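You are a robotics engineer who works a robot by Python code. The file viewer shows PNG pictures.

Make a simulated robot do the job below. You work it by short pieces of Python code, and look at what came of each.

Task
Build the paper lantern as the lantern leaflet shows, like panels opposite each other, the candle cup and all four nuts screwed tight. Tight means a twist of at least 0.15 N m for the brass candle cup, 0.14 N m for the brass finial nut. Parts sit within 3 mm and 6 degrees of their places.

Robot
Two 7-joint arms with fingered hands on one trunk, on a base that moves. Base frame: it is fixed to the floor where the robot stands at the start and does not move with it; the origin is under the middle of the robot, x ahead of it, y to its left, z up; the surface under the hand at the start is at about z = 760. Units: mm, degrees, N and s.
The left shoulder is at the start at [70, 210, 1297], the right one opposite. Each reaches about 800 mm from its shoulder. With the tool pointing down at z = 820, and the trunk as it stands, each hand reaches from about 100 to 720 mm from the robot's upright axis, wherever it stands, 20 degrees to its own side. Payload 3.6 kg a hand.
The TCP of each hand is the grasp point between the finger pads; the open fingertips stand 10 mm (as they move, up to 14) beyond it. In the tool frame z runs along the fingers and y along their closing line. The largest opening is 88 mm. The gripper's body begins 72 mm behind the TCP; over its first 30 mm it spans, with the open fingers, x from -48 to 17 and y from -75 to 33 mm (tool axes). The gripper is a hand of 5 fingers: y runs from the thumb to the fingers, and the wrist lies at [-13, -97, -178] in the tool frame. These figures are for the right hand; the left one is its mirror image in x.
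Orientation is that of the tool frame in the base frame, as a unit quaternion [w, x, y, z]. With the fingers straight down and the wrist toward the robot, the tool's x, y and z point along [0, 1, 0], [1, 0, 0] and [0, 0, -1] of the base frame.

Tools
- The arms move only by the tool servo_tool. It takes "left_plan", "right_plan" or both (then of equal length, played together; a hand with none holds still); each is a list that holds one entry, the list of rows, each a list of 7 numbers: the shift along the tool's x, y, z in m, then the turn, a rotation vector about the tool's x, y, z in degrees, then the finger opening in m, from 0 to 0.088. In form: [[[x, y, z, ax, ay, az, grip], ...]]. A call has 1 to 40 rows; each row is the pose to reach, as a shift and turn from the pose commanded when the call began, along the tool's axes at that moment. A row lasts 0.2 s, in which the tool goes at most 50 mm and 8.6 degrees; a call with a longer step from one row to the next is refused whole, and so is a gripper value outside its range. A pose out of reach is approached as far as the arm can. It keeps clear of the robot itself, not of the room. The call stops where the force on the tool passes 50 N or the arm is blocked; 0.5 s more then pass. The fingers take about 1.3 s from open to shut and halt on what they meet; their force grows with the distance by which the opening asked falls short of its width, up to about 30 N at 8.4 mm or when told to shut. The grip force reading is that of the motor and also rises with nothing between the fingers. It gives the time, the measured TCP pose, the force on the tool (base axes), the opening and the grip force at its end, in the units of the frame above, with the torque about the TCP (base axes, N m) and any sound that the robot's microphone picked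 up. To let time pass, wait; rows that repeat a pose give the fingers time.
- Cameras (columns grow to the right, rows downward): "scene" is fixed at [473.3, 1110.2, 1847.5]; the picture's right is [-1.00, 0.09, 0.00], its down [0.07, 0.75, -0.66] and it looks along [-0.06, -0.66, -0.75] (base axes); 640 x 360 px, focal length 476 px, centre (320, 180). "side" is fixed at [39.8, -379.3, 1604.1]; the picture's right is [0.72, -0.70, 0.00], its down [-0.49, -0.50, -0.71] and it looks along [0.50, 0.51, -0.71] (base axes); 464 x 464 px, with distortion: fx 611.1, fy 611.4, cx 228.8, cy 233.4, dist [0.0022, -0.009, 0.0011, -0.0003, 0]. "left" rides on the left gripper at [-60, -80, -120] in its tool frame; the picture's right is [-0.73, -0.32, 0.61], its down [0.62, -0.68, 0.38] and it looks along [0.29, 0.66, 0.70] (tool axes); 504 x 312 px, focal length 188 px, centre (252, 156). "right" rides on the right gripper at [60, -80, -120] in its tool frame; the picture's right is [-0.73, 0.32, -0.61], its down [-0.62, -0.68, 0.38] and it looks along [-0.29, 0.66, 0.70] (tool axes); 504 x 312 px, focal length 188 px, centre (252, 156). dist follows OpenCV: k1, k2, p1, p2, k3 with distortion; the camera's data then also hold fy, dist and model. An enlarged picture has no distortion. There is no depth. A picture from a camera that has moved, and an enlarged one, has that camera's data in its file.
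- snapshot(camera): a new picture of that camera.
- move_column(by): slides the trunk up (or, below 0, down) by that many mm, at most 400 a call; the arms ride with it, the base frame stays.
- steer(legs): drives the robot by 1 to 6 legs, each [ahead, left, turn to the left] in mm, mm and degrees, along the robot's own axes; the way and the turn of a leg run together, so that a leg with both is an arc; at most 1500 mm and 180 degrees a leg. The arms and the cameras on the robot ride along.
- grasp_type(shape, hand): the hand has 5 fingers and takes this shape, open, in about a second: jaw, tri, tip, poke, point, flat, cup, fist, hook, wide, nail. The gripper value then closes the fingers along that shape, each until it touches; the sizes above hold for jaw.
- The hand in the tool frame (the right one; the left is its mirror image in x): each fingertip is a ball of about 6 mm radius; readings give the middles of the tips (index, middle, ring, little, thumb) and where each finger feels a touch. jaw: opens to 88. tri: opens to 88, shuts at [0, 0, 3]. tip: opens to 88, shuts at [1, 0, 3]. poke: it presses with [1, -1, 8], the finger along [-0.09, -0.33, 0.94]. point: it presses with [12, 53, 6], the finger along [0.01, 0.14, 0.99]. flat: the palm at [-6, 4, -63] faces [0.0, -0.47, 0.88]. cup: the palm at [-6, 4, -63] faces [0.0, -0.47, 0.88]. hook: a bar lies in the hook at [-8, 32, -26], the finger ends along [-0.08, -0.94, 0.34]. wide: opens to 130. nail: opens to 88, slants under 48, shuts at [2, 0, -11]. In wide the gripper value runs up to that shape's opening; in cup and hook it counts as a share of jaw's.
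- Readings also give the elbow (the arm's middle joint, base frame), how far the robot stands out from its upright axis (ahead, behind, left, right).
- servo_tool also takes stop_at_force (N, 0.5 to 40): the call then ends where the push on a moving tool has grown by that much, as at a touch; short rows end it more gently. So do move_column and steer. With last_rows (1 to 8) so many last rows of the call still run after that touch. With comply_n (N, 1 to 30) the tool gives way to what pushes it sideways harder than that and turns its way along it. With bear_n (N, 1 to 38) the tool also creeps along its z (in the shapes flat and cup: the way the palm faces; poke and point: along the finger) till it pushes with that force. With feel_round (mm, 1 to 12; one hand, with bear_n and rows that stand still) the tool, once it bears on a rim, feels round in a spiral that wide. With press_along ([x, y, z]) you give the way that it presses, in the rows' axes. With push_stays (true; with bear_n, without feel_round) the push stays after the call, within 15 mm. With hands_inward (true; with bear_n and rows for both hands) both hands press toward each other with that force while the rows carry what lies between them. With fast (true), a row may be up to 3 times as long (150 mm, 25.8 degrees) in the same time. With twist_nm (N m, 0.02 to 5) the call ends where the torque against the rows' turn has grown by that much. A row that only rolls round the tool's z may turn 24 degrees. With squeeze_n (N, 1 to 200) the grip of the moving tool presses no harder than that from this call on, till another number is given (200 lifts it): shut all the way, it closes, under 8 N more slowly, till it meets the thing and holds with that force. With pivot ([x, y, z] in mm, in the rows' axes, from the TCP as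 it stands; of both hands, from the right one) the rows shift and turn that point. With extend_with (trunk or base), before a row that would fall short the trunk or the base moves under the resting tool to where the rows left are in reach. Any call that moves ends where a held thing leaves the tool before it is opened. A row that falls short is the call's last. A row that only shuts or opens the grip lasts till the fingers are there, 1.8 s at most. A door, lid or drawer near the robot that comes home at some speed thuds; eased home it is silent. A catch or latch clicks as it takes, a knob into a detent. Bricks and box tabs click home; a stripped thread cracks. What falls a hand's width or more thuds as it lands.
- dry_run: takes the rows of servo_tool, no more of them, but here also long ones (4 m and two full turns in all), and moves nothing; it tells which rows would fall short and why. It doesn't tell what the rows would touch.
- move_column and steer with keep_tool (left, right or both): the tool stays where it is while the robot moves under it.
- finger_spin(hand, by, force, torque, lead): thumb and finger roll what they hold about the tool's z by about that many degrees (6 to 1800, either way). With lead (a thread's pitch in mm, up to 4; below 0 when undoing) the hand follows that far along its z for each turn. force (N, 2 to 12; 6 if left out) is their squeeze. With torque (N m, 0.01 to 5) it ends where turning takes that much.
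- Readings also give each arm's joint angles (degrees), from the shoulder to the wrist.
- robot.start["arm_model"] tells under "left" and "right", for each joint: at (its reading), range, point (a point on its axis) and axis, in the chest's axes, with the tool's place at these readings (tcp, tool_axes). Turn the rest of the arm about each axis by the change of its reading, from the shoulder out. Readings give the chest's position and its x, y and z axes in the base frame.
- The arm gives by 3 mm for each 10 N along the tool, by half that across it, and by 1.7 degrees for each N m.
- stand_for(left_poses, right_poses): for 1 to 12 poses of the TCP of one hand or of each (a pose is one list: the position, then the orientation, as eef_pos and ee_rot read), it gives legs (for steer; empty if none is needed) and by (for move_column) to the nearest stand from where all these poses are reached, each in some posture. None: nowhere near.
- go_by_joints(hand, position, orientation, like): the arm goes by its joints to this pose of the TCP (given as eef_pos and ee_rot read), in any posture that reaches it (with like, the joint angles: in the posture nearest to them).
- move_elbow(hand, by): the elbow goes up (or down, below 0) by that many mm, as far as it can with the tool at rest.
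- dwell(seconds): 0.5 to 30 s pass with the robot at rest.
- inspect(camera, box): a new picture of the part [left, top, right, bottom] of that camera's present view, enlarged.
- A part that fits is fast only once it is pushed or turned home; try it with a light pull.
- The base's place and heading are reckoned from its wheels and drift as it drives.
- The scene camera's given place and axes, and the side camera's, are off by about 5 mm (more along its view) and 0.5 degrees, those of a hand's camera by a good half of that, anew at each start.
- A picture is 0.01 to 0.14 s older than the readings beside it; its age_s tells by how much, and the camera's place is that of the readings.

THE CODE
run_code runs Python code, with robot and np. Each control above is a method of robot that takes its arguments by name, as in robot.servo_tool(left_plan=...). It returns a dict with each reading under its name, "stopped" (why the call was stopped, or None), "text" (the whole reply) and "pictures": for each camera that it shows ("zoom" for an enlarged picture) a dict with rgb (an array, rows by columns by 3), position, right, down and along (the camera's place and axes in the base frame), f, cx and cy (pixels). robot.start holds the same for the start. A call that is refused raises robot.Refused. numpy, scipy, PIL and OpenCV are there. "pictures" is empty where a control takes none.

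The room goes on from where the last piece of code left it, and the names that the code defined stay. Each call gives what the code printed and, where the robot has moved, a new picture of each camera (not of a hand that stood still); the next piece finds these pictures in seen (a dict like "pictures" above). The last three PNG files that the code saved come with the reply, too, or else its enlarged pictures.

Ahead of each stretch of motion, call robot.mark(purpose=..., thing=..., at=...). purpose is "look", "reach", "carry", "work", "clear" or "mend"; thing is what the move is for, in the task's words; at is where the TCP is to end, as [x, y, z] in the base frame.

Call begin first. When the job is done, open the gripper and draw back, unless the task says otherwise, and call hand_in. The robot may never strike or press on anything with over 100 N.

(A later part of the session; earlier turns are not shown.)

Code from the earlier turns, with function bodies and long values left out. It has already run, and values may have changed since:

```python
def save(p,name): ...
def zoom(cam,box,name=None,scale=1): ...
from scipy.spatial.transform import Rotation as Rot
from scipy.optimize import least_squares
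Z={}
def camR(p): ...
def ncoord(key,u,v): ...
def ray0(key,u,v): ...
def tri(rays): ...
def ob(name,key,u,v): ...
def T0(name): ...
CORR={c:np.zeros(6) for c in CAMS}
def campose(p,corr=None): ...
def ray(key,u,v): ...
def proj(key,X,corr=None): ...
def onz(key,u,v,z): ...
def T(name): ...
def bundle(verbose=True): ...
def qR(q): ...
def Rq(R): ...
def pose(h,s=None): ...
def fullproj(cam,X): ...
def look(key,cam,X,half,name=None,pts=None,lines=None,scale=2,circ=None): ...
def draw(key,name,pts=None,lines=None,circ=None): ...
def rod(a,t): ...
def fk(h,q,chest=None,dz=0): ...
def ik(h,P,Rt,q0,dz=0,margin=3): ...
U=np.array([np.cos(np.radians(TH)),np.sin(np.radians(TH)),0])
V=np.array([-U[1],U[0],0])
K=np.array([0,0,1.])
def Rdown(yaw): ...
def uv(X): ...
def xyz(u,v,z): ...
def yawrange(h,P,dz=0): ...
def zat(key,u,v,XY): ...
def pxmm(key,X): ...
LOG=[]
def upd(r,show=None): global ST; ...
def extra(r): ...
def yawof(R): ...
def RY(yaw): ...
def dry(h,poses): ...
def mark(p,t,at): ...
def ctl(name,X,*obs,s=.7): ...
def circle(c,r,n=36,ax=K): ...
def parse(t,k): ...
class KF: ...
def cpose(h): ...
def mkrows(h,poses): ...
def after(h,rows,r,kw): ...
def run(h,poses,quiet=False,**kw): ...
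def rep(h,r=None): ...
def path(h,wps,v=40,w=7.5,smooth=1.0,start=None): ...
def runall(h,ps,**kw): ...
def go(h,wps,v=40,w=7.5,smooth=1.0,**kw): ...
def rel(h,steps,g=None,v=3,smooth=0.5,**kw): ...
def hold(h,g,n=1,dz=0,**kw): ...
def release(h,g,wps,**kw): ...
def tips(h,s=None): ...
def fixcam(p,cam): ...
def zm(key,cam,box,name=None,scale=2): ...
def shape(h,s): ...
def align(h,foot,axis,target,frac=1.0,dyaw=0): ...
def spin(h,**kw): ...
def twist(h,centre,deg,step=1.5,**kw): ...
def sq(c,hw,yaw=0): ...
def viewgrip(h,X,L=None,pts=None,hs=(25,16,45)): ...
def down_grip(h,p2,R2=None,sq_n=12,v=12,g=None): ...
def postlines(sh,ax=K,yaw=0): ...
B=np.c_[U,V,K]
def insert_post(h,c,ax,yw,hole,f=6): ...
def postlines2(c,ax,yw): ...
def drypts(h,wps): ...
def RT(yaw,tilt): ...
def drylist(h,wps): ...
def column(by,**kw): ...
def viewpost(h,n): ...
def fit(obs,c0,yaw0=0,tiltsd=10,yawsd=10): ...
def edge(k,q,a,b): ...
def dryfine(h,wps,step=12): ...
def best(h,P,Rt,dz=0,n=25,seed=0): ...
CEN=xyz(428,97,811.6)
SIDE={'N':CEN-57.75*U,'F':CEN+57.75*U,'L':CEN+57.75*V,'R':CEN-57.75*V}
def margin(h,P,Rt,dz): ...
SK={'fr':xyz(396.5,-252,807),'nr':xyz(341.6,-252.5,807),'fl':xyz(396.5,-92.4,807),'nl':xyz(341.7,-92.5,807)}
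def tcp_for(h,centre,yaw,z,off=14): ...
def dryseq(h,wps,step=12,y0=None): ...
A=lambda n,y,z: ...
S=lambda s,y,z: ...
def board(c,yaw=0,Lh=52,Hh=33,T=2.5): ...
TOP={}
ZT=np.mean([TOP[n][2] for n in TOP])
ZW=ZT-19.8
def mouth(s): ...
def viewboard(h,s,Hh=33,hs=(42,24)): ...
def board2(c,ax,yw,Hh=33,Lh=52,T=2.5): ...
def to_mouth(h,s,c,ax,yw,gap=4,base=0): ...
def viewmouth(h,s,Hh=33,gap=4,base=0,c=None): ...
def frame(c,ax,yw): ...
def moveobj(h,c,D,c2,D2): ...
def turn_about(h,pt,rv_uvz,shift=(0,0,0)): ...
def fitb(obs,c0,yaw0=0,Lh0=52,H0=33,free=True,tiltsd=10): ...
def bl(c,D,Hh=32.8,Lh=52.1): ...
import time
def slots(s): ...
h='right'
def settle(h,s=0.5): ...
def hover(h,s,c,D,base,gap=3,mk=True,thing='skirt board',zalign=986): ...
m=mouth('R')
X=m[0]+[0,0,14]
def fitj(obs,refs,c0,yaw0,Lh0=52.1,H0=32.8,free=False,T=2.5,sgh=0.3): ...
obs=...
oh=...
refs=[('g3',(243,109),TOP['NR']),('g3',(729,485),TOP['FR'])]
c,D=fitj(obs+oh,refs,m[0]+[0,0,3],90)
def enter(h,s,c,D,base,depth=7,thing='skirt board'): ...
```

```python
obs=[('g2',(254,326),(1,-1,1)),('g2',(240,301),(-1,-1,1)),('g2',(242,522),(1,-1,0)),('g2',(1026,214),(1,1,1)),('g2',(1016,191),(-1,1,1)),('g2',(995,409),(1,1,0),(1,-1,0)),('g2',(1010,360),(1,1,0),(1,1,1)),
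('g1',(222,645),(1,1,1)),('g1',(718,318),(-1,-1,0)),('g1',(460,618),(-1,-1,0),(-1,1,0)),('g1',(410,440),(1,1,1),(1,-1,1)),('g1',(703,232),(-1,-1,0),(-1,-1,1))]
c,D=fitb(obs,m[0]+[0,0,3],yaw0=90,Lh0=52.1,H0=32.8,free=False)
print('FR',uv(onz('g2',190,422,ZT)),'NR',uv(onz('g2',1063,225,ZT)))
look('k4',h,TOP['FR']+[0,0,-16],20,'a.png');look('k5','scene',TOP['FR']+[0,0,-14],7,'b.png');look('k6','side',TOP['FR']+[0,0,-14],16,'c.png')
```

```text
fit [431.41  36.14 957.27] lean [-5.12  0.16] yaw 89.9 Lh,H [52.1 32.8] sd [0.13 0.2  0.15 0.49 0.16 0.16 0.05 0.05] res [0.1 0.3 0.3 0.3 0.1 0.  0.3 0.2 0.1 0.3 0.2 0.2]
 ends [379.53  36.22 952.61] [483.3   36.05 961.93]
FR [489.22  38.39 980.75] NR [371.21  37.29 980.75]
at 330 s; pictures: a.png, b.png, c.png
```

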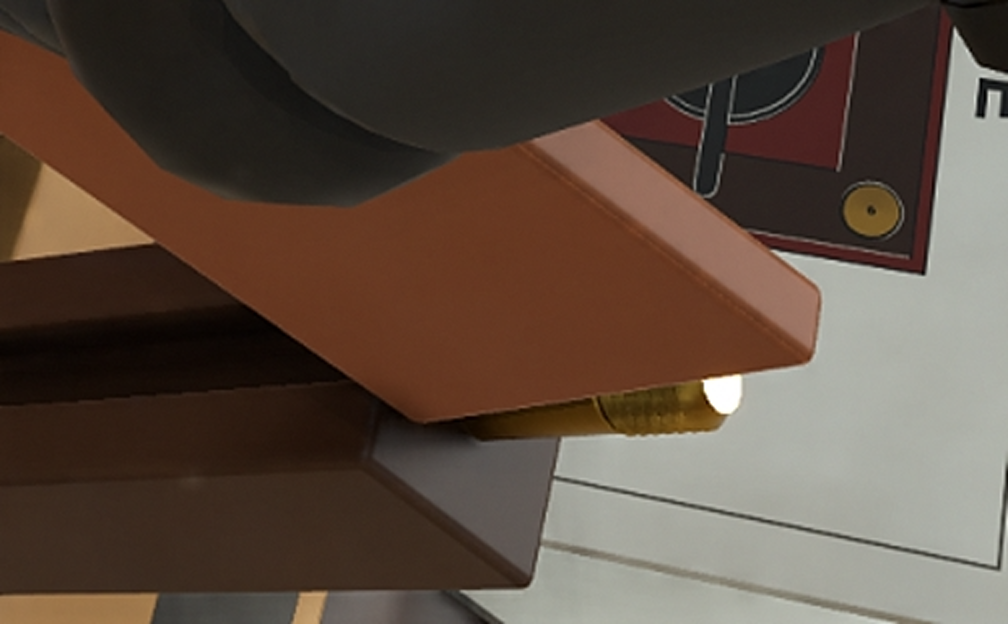

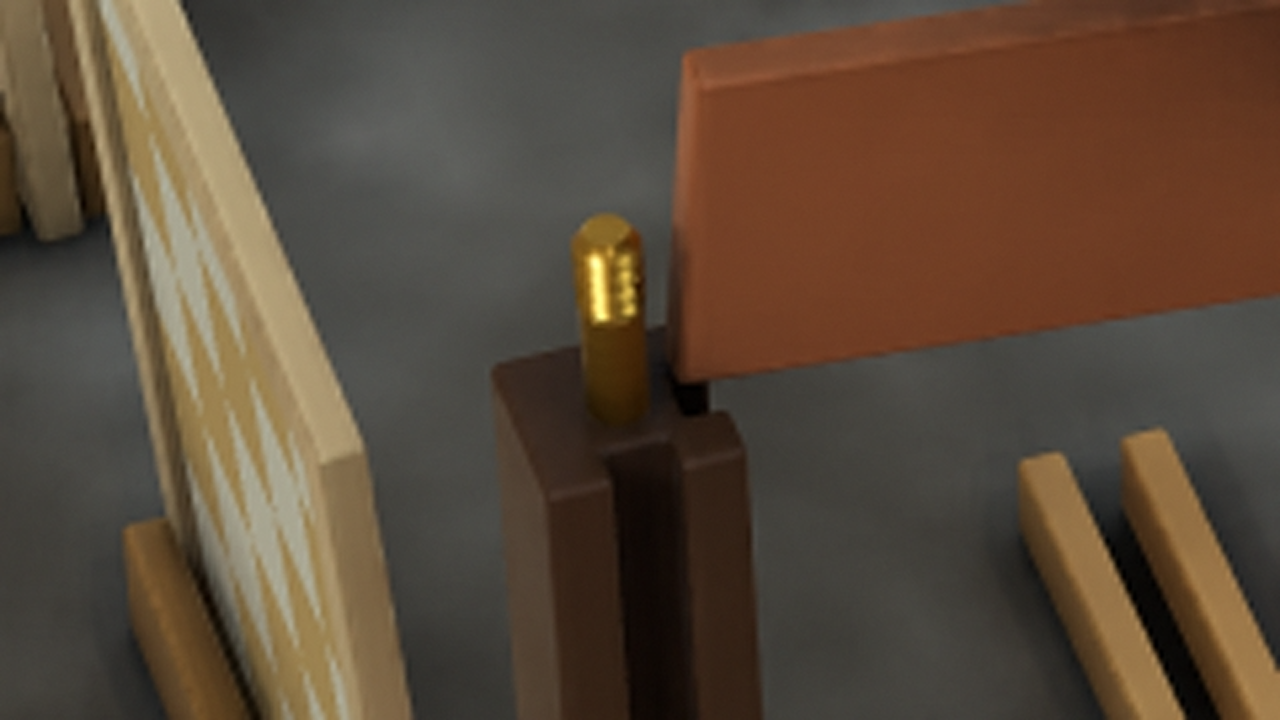

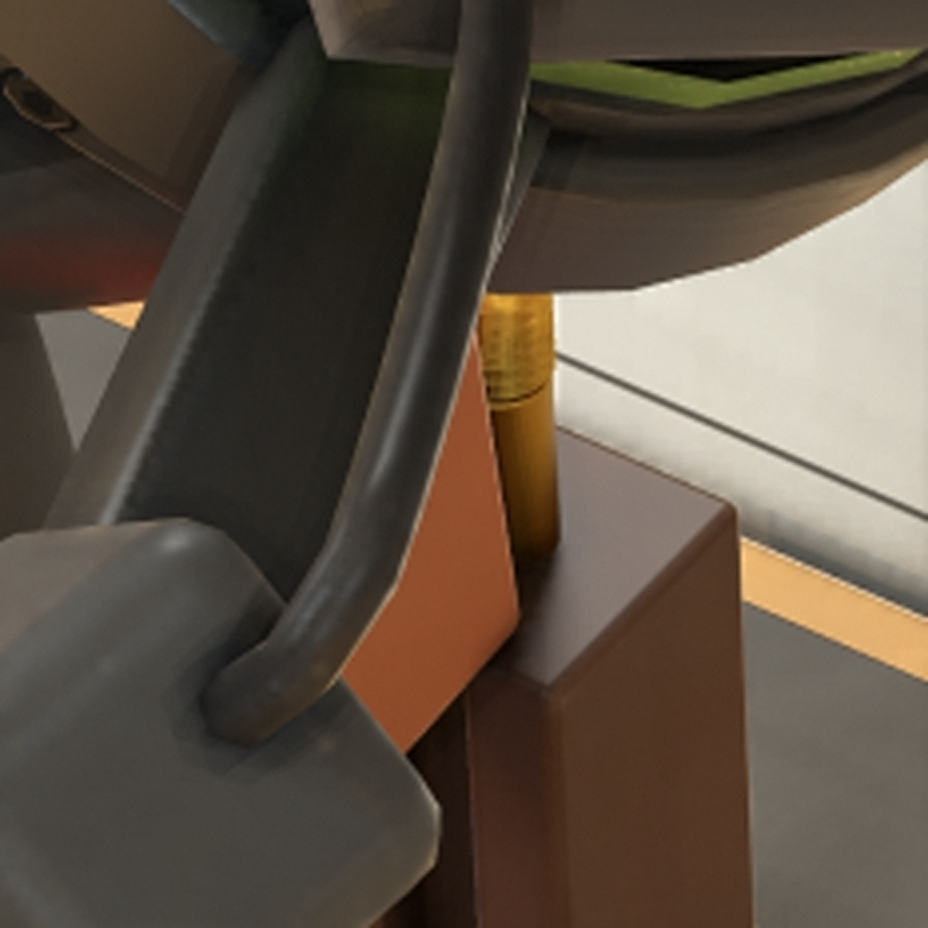

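```python
def disp(items):
    A=[];b=[]
    for k,Xw,d in items:
        J=np.array([(proj(k,Xw+e)[0]-proj(k,Xw)[0]) for e in(U,V,K)]).T; A.append(J); b+=list(d)
    x,res,_,_=np.linalg.lstsq(np.vstack(A),np.array(b,float),rcond=None); return x,res
p,R=cpose(h)
print(disp([('g1',p+xyz(-8,25,35),(20,50)),('g2',p+xyz(25,15,40),(-2,28))]))
for t in LOG[-4:]: print([l for l in t.split('\n') if l.startswith(('right_eef','right_joint a','chest','robot x','time'))])
```

```text
(array([-0.7 , -3.02, -7.19]), array([0.24]))
['time_s: 325.9', 'right_eef_pos: [390.5, 136.1, 1015.2]', 'right_joint angles: [82.1, 25.0, -101.8, 100.7, 103.0, -44.7, -39.0]', 'robot x, y, heading: [-19.9, 88.9, 0.0]', 'chest position: [-17.3, 88.9, 1310.5]', 'chest axes: [[1.0, -0.0001, -0.0024], [0.0001, 1.0, -0.0014], [0.0024, 0.0014, 1.0]]']
['time_s: 326.4', 'right_eef_pos: [390.5, 135.9, 1015.2]', 'right_joint angles: [82.1, 25.0, -101.7, 100.7, 103.0, -44.7, -39.0]', 'robot x, y, heading: [-19.9, 88.9, 0.0]', 'chest position: [-17.3, 88.9, 1310.5]', 'chest axes: [[1.0, -0.0001, -0.0024], [0.0001, 1.0, -0.0013], [0.0024, 0.0013, 1.0]]']
['time_s: 328.1', 'right_eef_pos: [394.1, 140.7, 992.4]', 'right_joint angles: [79.6, 25.1, -103.5, 101.0, 96.3, -39.1, -37.5]', 'robot x, y, heading: [-19.9, 88.9, 0.0]', 'chest position: [-17.3, 88.9, 1310.5]', 'chest axes: [[1.0, -0.0001, -0.0024], [0.0001, 1.0, -0.0013], [0.0024, 0.0013, 1.0]]']
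['time_s: 329.8', 'right_eef_pos: [393.7, 138.6, 984.4]', 'right_joint angles: [78.6, 25.6, -103.7, 100.6, 95.9, -38.4, -38.1]', 'robot x, y, heading: [-19.9, 88.9, 0.0]', 'chest position: [-17.4, 88.8, 1310.5]', 'chest axes: [[1.0, -0.0001, -0.0023], [0.0001, 1.0, -0.0012], [0.0023, 0.0012, 1.0]]']
at 330 s; pictures: none, as the robot has not moved
```

```python
p,R=cpose(h)
p2,R2=turn_about(h,p,(0,-1.0,0.6),(-0.6,2.6,5.0))
mark('mend','skirt board',p2)
go(h,[(p2,R2,0,2)],w=1,smooth=0.5); time.sleep(1)
look('g1','side',X,45,'a.png',pts=list(TOP.values()));look('g2','scene',X,17,'b.png',pts=list(TOP.values()));look('g3',h,X,60,'c.png',pts=list(TOP.values()))
```

```text
right t=331.0 uvz=[415.58  42.51 988.3 ] cmd=[414.91  42.77 988.37] yaw=89.9 zax=[4.95 1.94] w=0.0 gf=17.9 F=[0.29 0.75 0.1 ] M=[-0.022, 0.036, 0.03] q=[78.9, 25.4, -103.5, 101.3, 95.3, -38.3, -37.6] chz=1310.5
    right joints allow a turn about the tool's z of: [10.0, -140.0] | ['right_touch: [[6.8, -0.9, 2.6], [-7.2, -0.9, 2.1], -, -, [3.5, -6.1, 2.5]]']
at 331 s; pictures: scene, right, side, a.png, b.png, c.png
```

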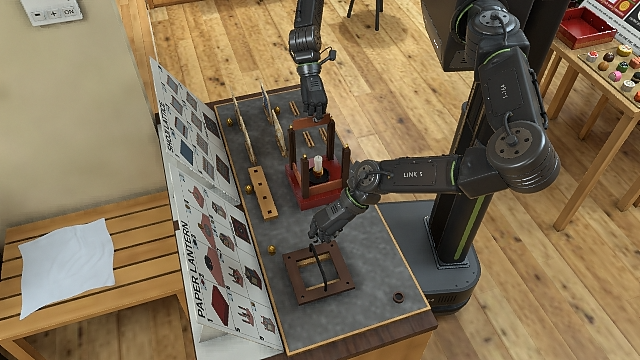

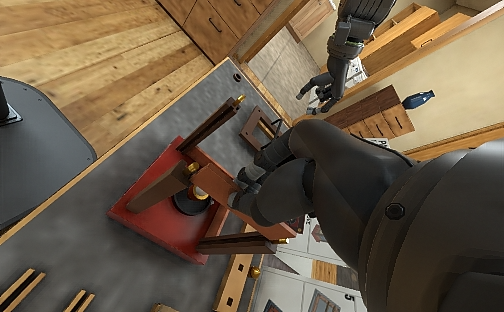

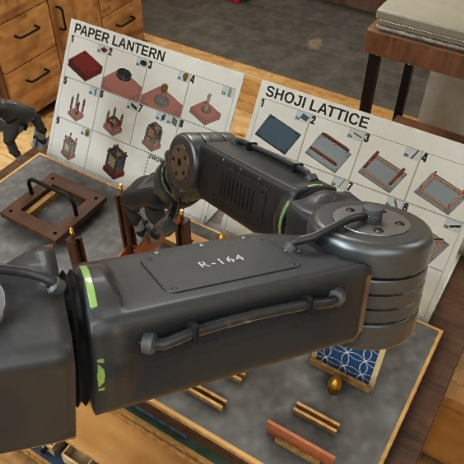

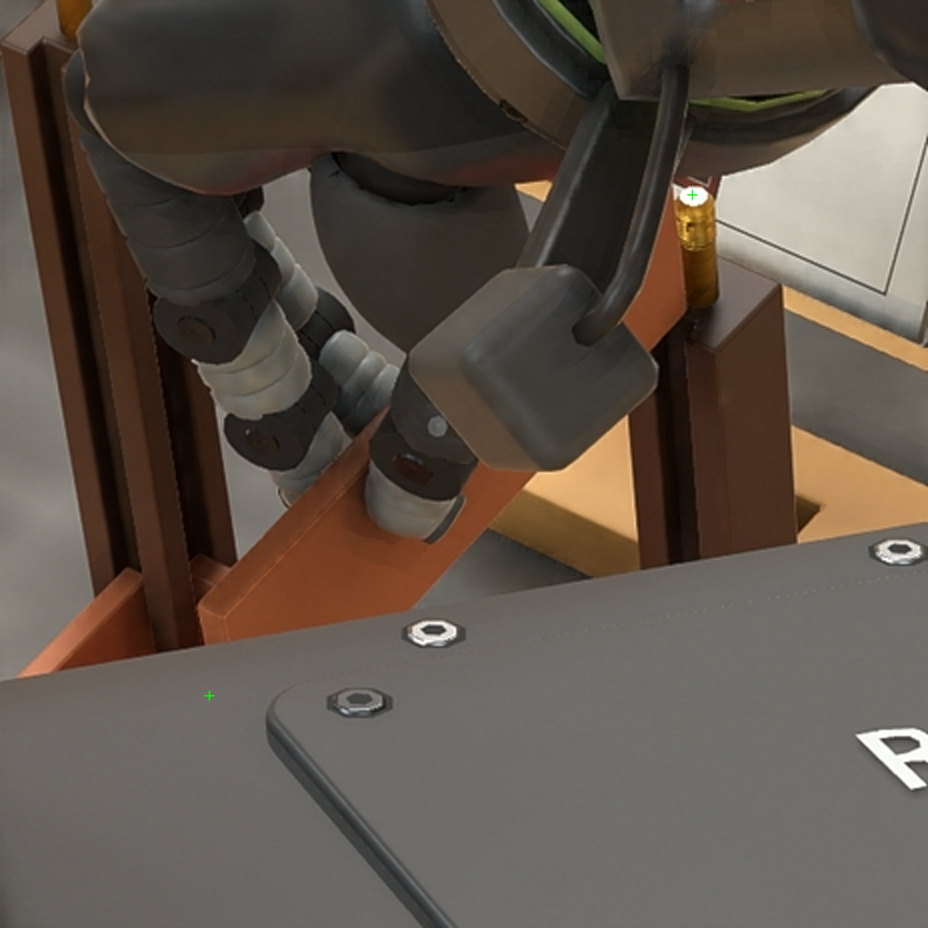

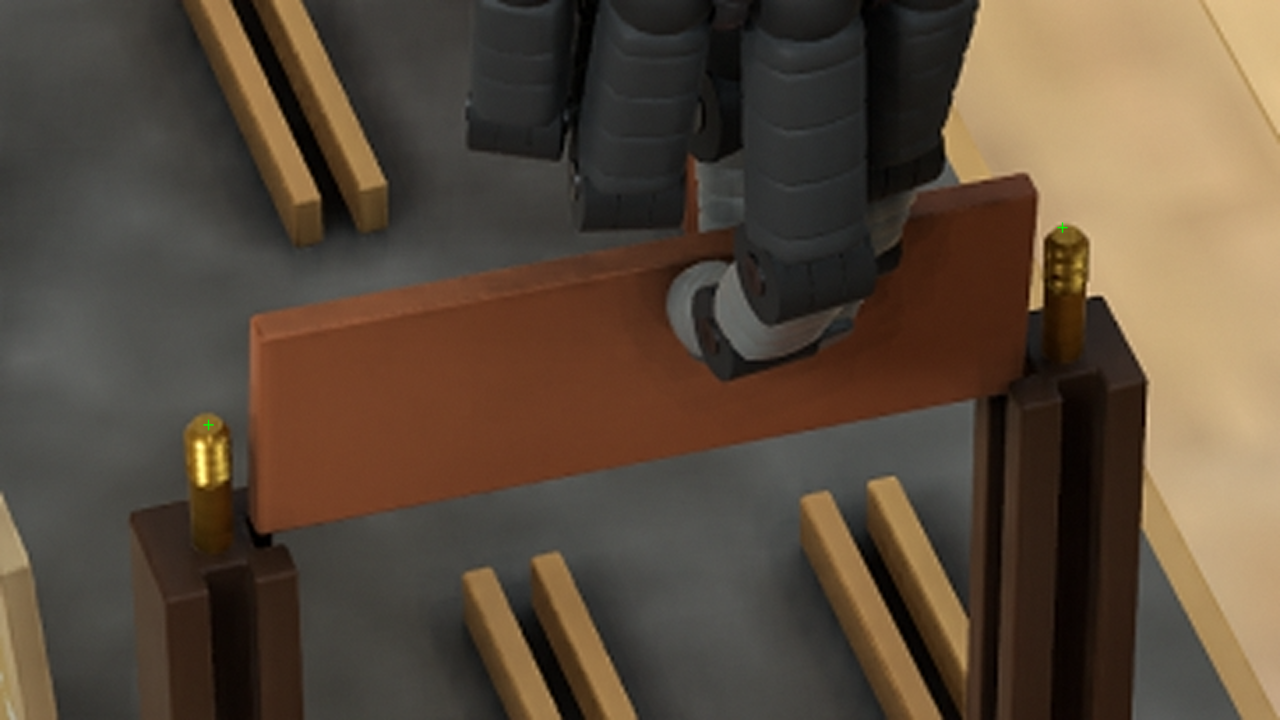

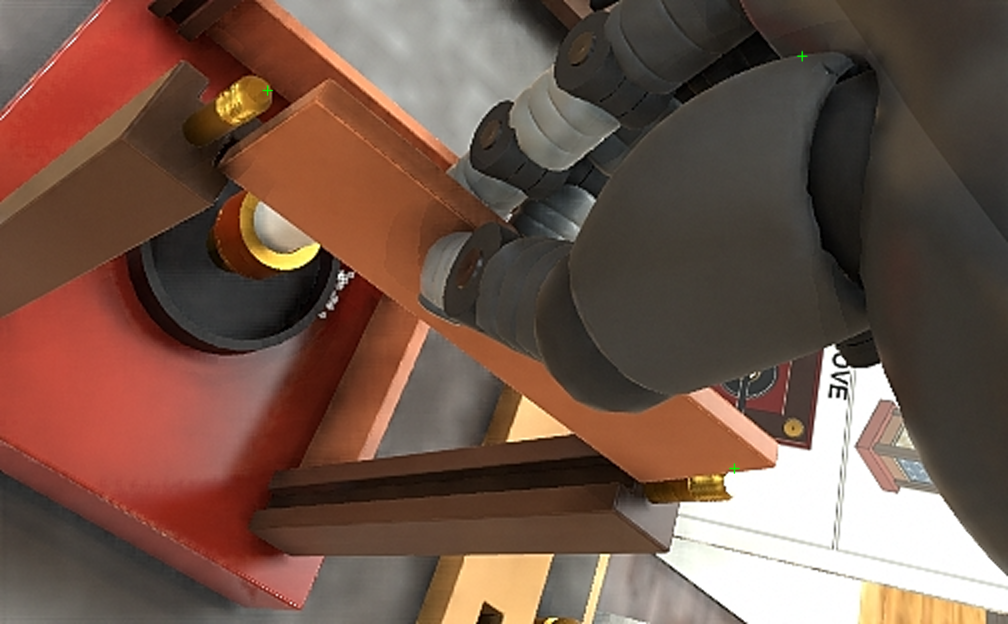

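```python
p,R=cpose(h); mark('carry','skirt board',p+[0,0,-4.5])
rel(h,[(0,0,-4.5,1.5)]); time.sleep(.8)
look('g1','side',X,45,'a.png',pts=list(TOP.values()));look('g2','scene',X,17,'b.png',pts=list(TOP.values()));look('k4',h,TOP['FR']+[0,0,-16],20,'c.png')
```

```text
right t=332.5 uvz=[416.55  41.86 983.7 ] cmd=[415.21  42.6  983.84] yaw=89.9 zax=[5.01 1.89] w=0.0 gf=17.9 F=[-1.14  0.39  0.  ] M=[0.012, 0.007, -0.02] q=[78.5, 25.2, -103.7, 100.9, 94.5, -37.9, -37.8] chz=1310.5
    right joints allow a turn about the tool's z of: [10.0, -140.0] | ['right_touch: [[6.9, -1.2, 2.4], [-7.4, -0.8, 1.7], -, -, [2.8, -6.2, 1.9]]']
at 333 s; pictures: scene, right, side, a.png, b.png, c.png
```

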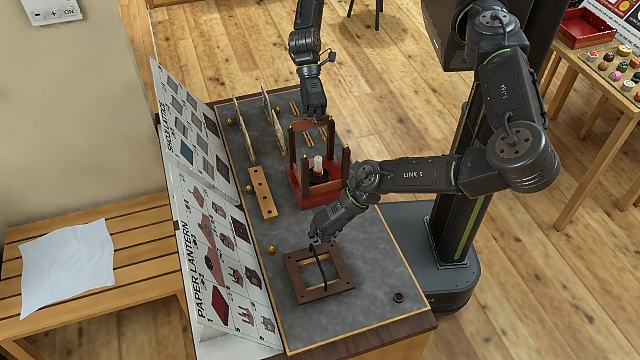

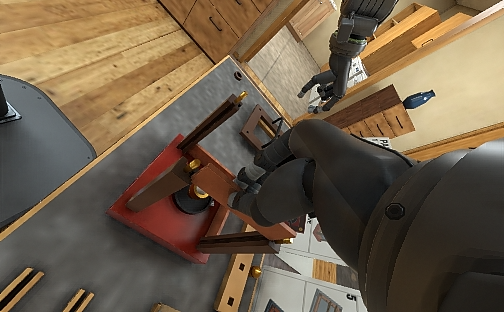

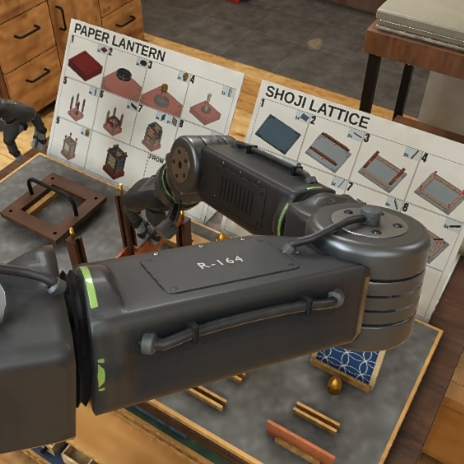

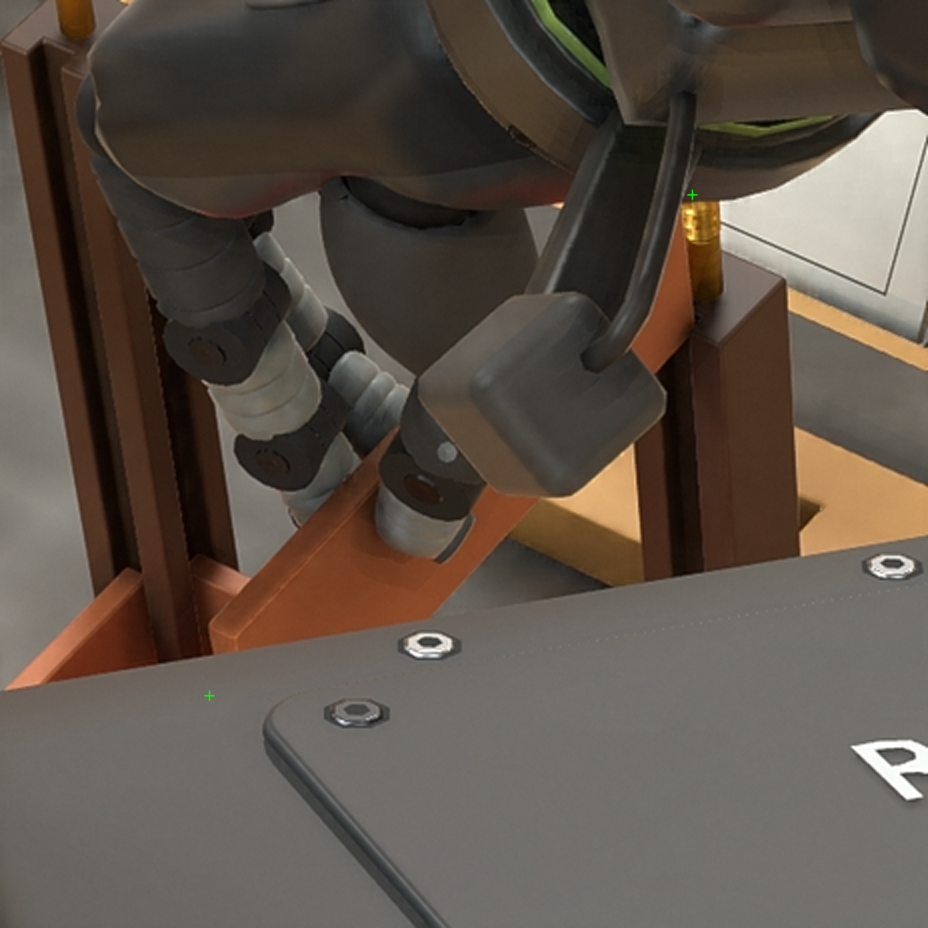

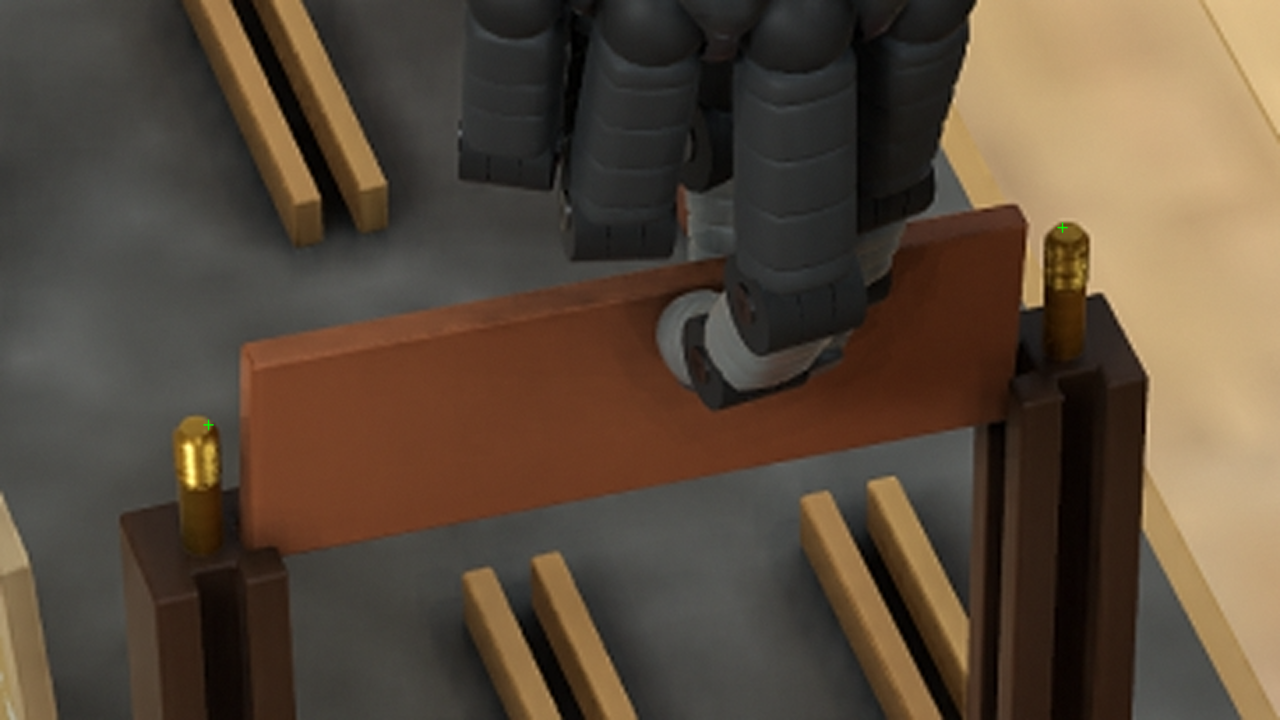

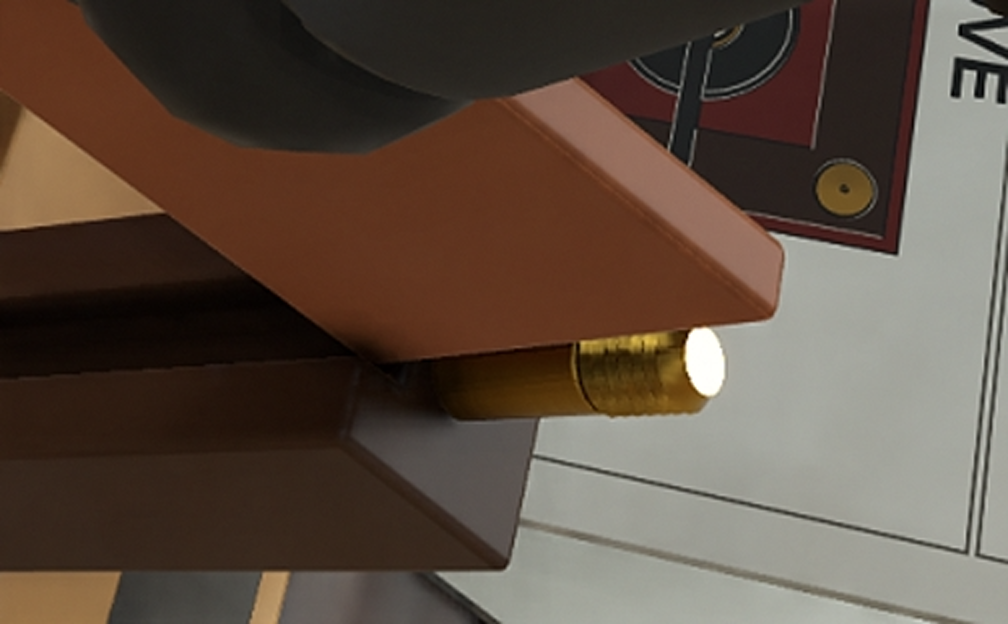

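```python
p,R=cpose(h); cb=xyz(431,39.5,956)
p1,R1=turn_about(h,cb,(0,2.8,0),(-1.4,-0.7,-14))
p2=np.r_[p1[:2],839.3]
mark('carry','skirt board',p2)
ps=path(h,[(p+[0,0,-4],None,0,4),(p1,R1,0,4),(p2+[0,0,8],None,0,5),(p2,None,0,2.5)],smooth=0.6)
r=dry(h,ps)
if 'every row' in r['text']: r=run(h,ps,stop_at_force=5)
X=SIDE['R']+[0,0,20]
look('f1','side',X,60,'a.png');look('f2','scene',X,30,'b.png');look('f3',h,X,80,'c.png')
```

```text
dry 33 : every row is in reach | right fingertips at the last pose, as now bent (base frame): [[386.0, 141.0, 836.0], [399.0, 145.0, 838.0], [413.0, 139.0, 895.0], [422.0, 142.0, 900.0], [392.0, 131.0, 837.0]]
right t=339.5 uvz=[415.61  41.78 839.8 ] cmd=[415.32  41.81 839.41] yaw=89.8 zax=[2.24 1.85] w=0.0 gf=17.7 F=[0.46 0.2  0.9 ] M=[-0.017, 0.015, 0.0] q=[60.3, 17.7, -103.8, 77.6, 99.8, -34.2, -59.5] chz=1313.6
    right joints allow a turn about the tool's z of: [10.0, -90.0] | ['right_touch: [[6.8, -0.8, 2.8], [-7.0, -1.2, 1.3], -, -, [1.9, -6.5, 2.4]]']
at 339 s; pictures: scene, right, side, a.png, b.png, c.png
```

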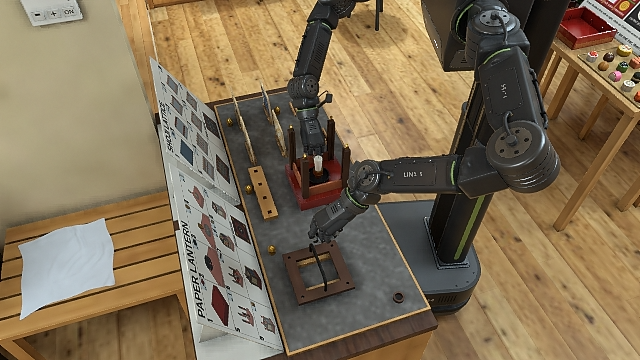

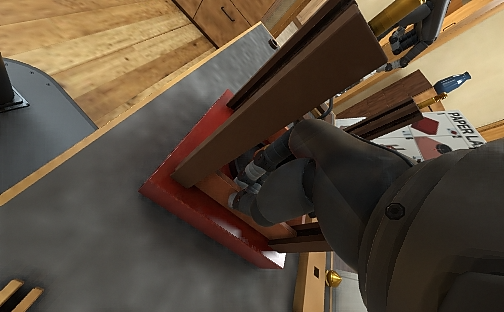

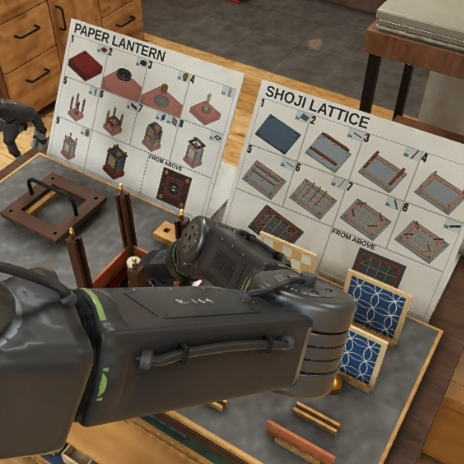

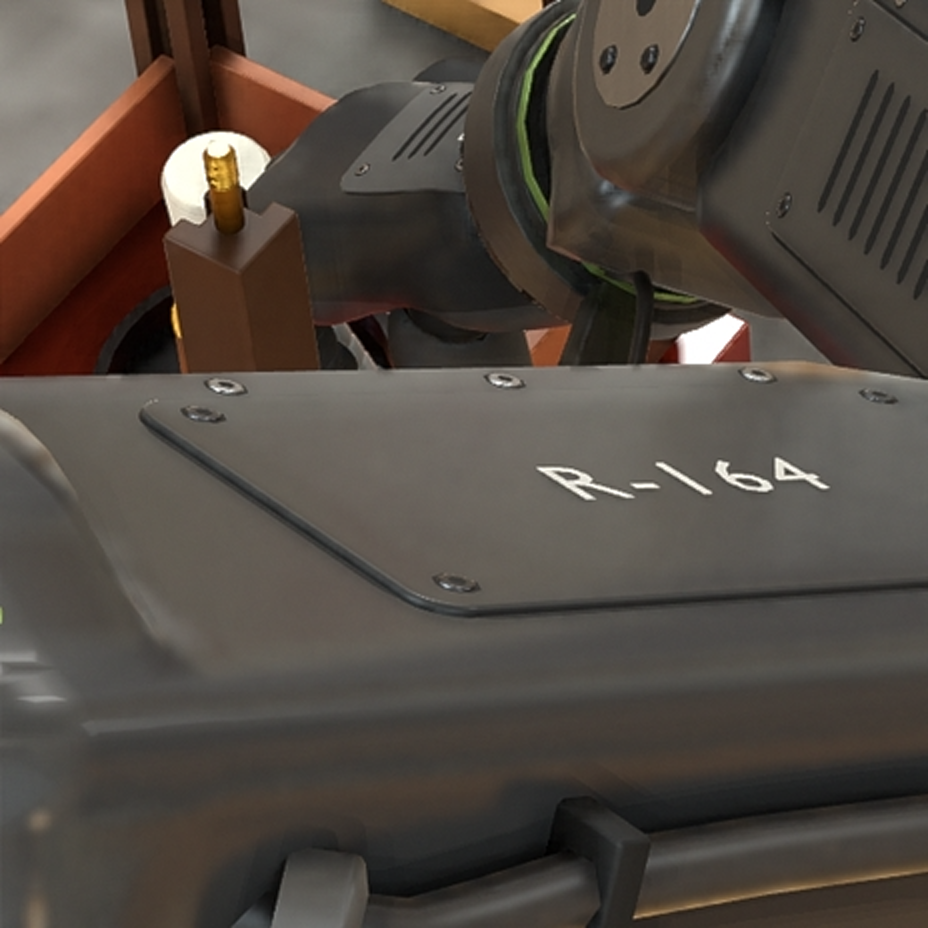

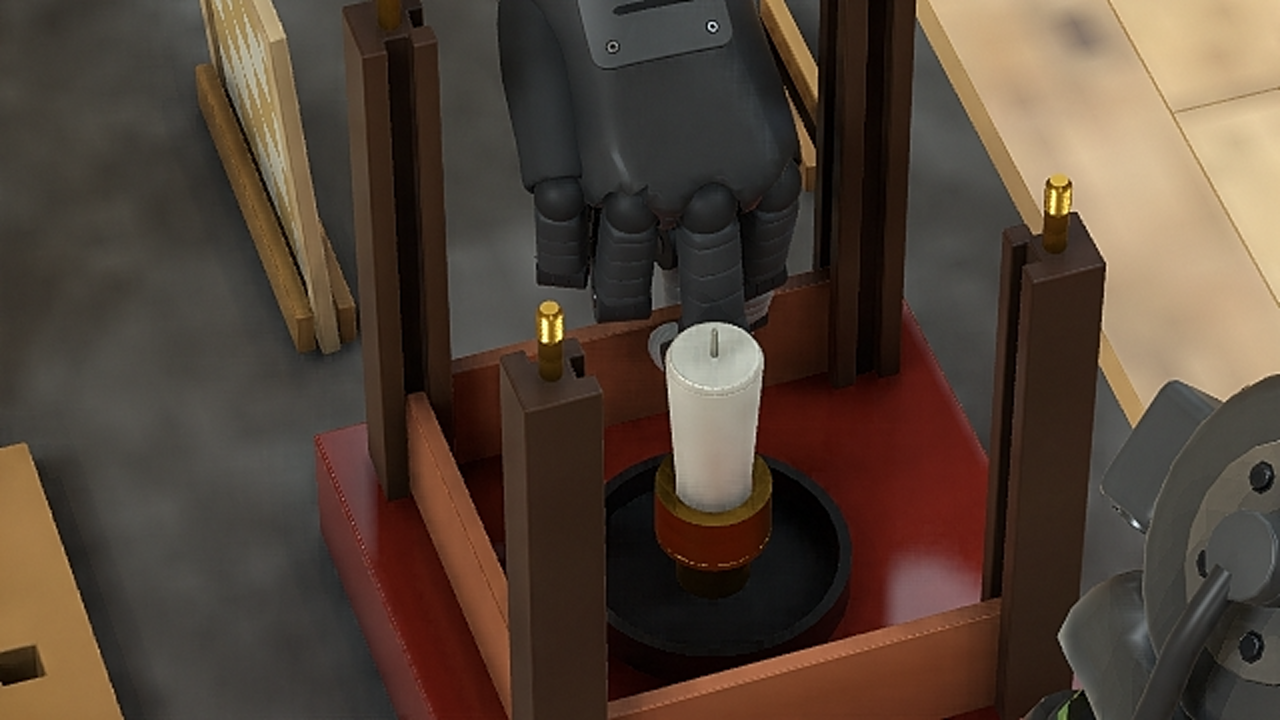

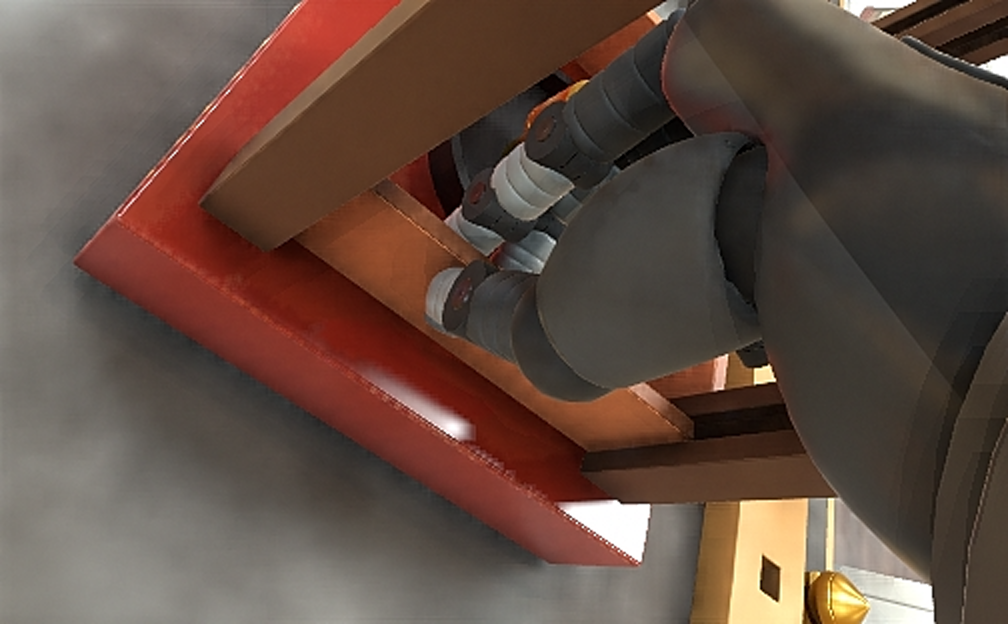

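```python
p,R=cpose(h); out=np.r_[(p+xyz(-2,-68,0))[:2],878]
Pg=tcp_for(h,SK['nr'],0,800)+xyz(-1.5,0,0); Rg=RY(0)
ps1=release(h,16,[(p+[0,0,32],None,16,16),(out,None,16,25)],smooth=0.6)
ps2=path(h,[(np.r_[Pg[:2],850],Rg,24),(np.r_[Pg[:2],830],None,24,15)],start=ps1[-1],smooth=1.0)
r=dry(h,ps1+ps2)
if 'every row' in r['text']:
    mark('clear','skirt board',out); run(h,ps1)
    mark('reach','skirt board',Pg); go(h,[(np.r_[Pg[:2],850],Rg,24),(np.r_[Pg[:2],830],None,24,15)])
time.sleep(.7)
cs=[(t,6) for t in tips(h)[[0,1,4]]]
look('f1','side',CEN+[0,0,80],110,'a.png',pts=list(TOP.values()))
look('f2','scene',SK['nr']+[0,0,15],22,'b.png',lines=board(SK['nr']),circ=cs);look('f3',h,SK['nr'],90,'c.png',lines=board(SK['nr']),circ=cs)
```

```text
dry 23 : every row is in reach | right fingertips at the last pose, as now bent (base frame): [[388.0, -143.0, 828.0], [393.0, -156.0, 829.0], [389.0, -171.0, 886.0], [392.0, -181.0, 890.0], [379.0, -150.0, 829.0]]
right t=342.2 uvz=[413.66 -25.21 875.9 ] cmd=[413.42 -25.97 877.55] yaw=89.9 zax=[2.25 1.86] w=16.0 gf=0.1 F=[ 0.1  0.8 -0.2] M=[0.046, -0.022, -0.01] q=[64.3, 29.2, -102.3, 86.2, 104.1, -38.1, -64.1] chz=1314.5
    right joints allow a turn about the tool's z of: [10.0, -130.0] | []
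right t=345.7 uvz=[ 340.19 -238.4   830.6 ] cmd=[ 340.14 -238.51  830.28] yaw=0.0 zax=[-0.02 -0.03] w=23.9 gf=0.0 F=[ 0.63 -0.36  0.2 ] M=[0.022, 0.005, 0.01] q=[24.3, 60.6, -71.5, 108.8, 8.7, -39.6, 63.7] chz=1312.6
    right joints allow a turn about the tool's z of: [50.0, -30.0] | []
at 346 s; pictures: scene, right, side, a.png, b.png, c.png
```

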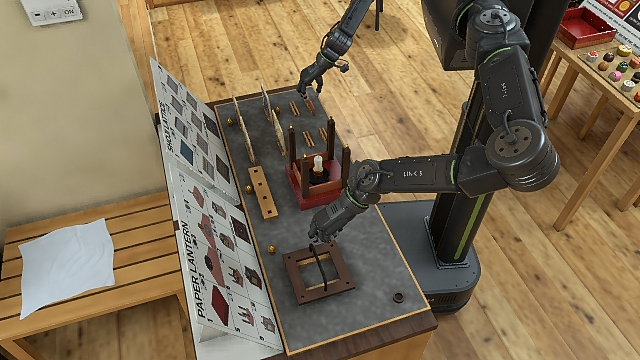

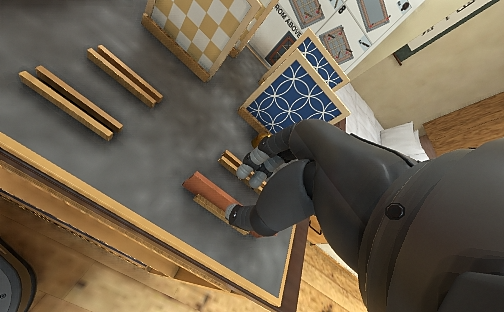

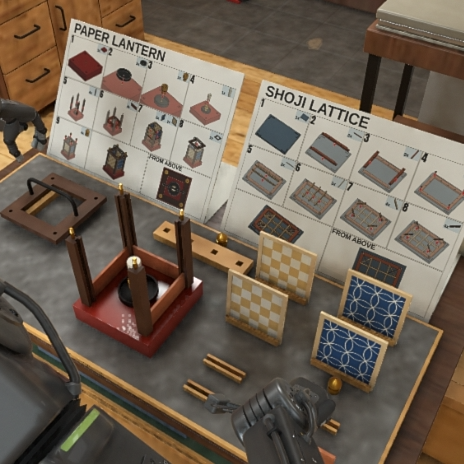

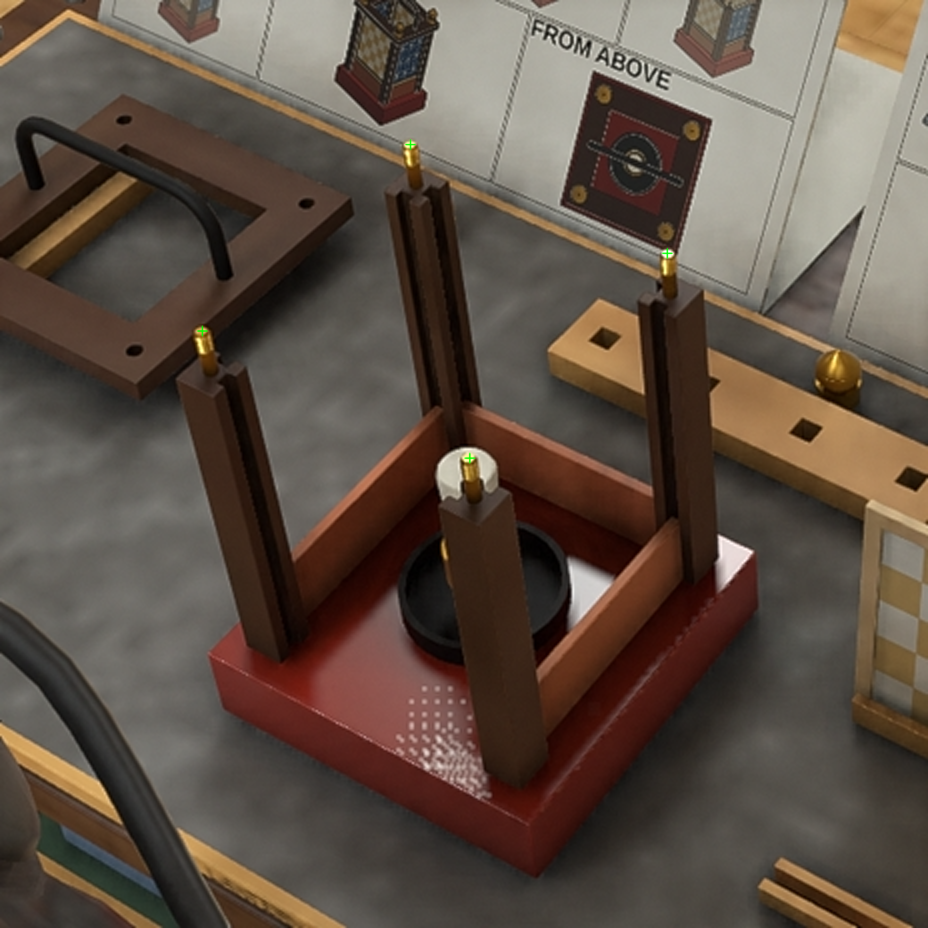

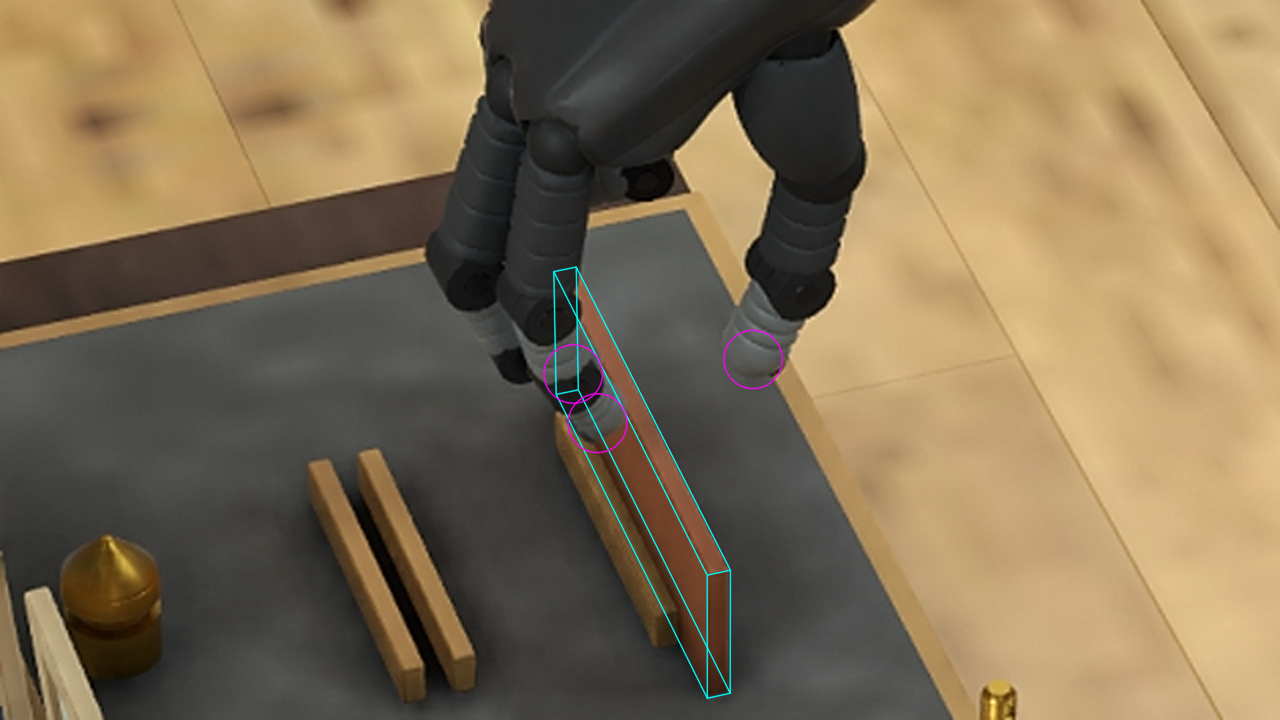

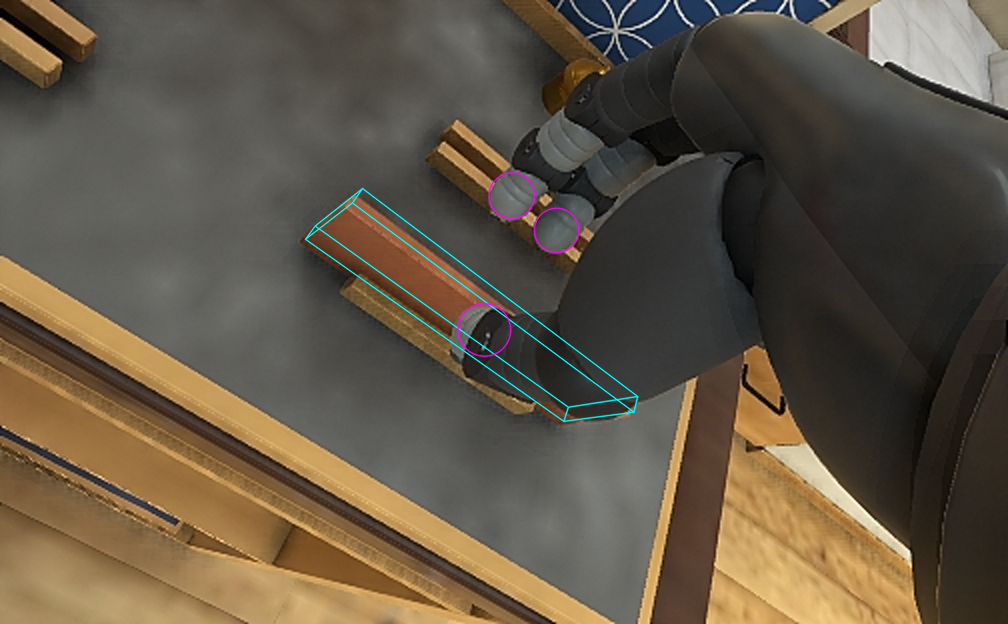

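```python
Pg=tcp_for(h,SK['nr'],0,799.5)+xyz(1.8,0,0)
down_grip(h,Pg,Rg,sq_n=18,v=12,g=22); time.sleep(1.5)
look('f2','scene',SK['nr']+[0,0,15],22,'b.png',lines=board(SK['nr']));look('f3',h,SK['nr'],90,'c.png',lines=board(SK['nr']))
p,R=cpose(h); m=mouth('N'); print(uv(m[0]),m[1:])
Pl=tcp_for(h,m[0],m[1],1014)+xyz(2.5,0,0)
wps=[(p+[0,0,25],None,0,10),(np.r_[(p+xyz(3,10,0))[:2],880],None,0,30),(xyz(355,-110,1005),None,0),(xyz(365,-40,1022),RY(m[1]),0),(np.r_[(Pl-xyz(0,15,0))[:2],1021],None,0),(Pl,None,0,15)]
ps=path(h,wps,w=7.5); r=dry(h,ps)
```

```text
right t=348.7 uvz=[ 344.49 -240.6   801.8 ] cmd=[ 343.78 -239.13  800.24] yaw=0.0 zax=[ 0.02 -0.08] w=0.6 gf=17.8 F=[ 1.17 -1.11  0.1 ] M=[0.017, -0.015, -0.03] q=[24.0, 57.0, -73.3, 102.0, 5.3, -36.1, 65.7] chz=1313.1
    right joints allow a turn about the tool's z of: [50.0, -50.0] | ['right_touch: [[8.0, -0.3, 3.4], [-7.3, 0.4, 2.0], -, -, [0.8, -4.7, 1.6]]']
    tips [8.0, 2.6, 3.6] [-6.7, 3.7, 2.3] [-0.1, -8.9, 1.6]
[370.67  95.43 960.95] (np.float64(0.7698579424129711), np.float64(115.36041348746978))
dry 17 : every row is in reach | right fingertips at the last pose, as now bent (base frame): [[337.0, 204.0, 1010.0], [341.0, 190.0, 1012.0], [335.0, 174.0, 1065.0], [338.0, 165.0, 1070.0], [328.0, 194.0, 1012.0]]
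at 349 s; pictures: scene, right, side, b.png, c.png
```

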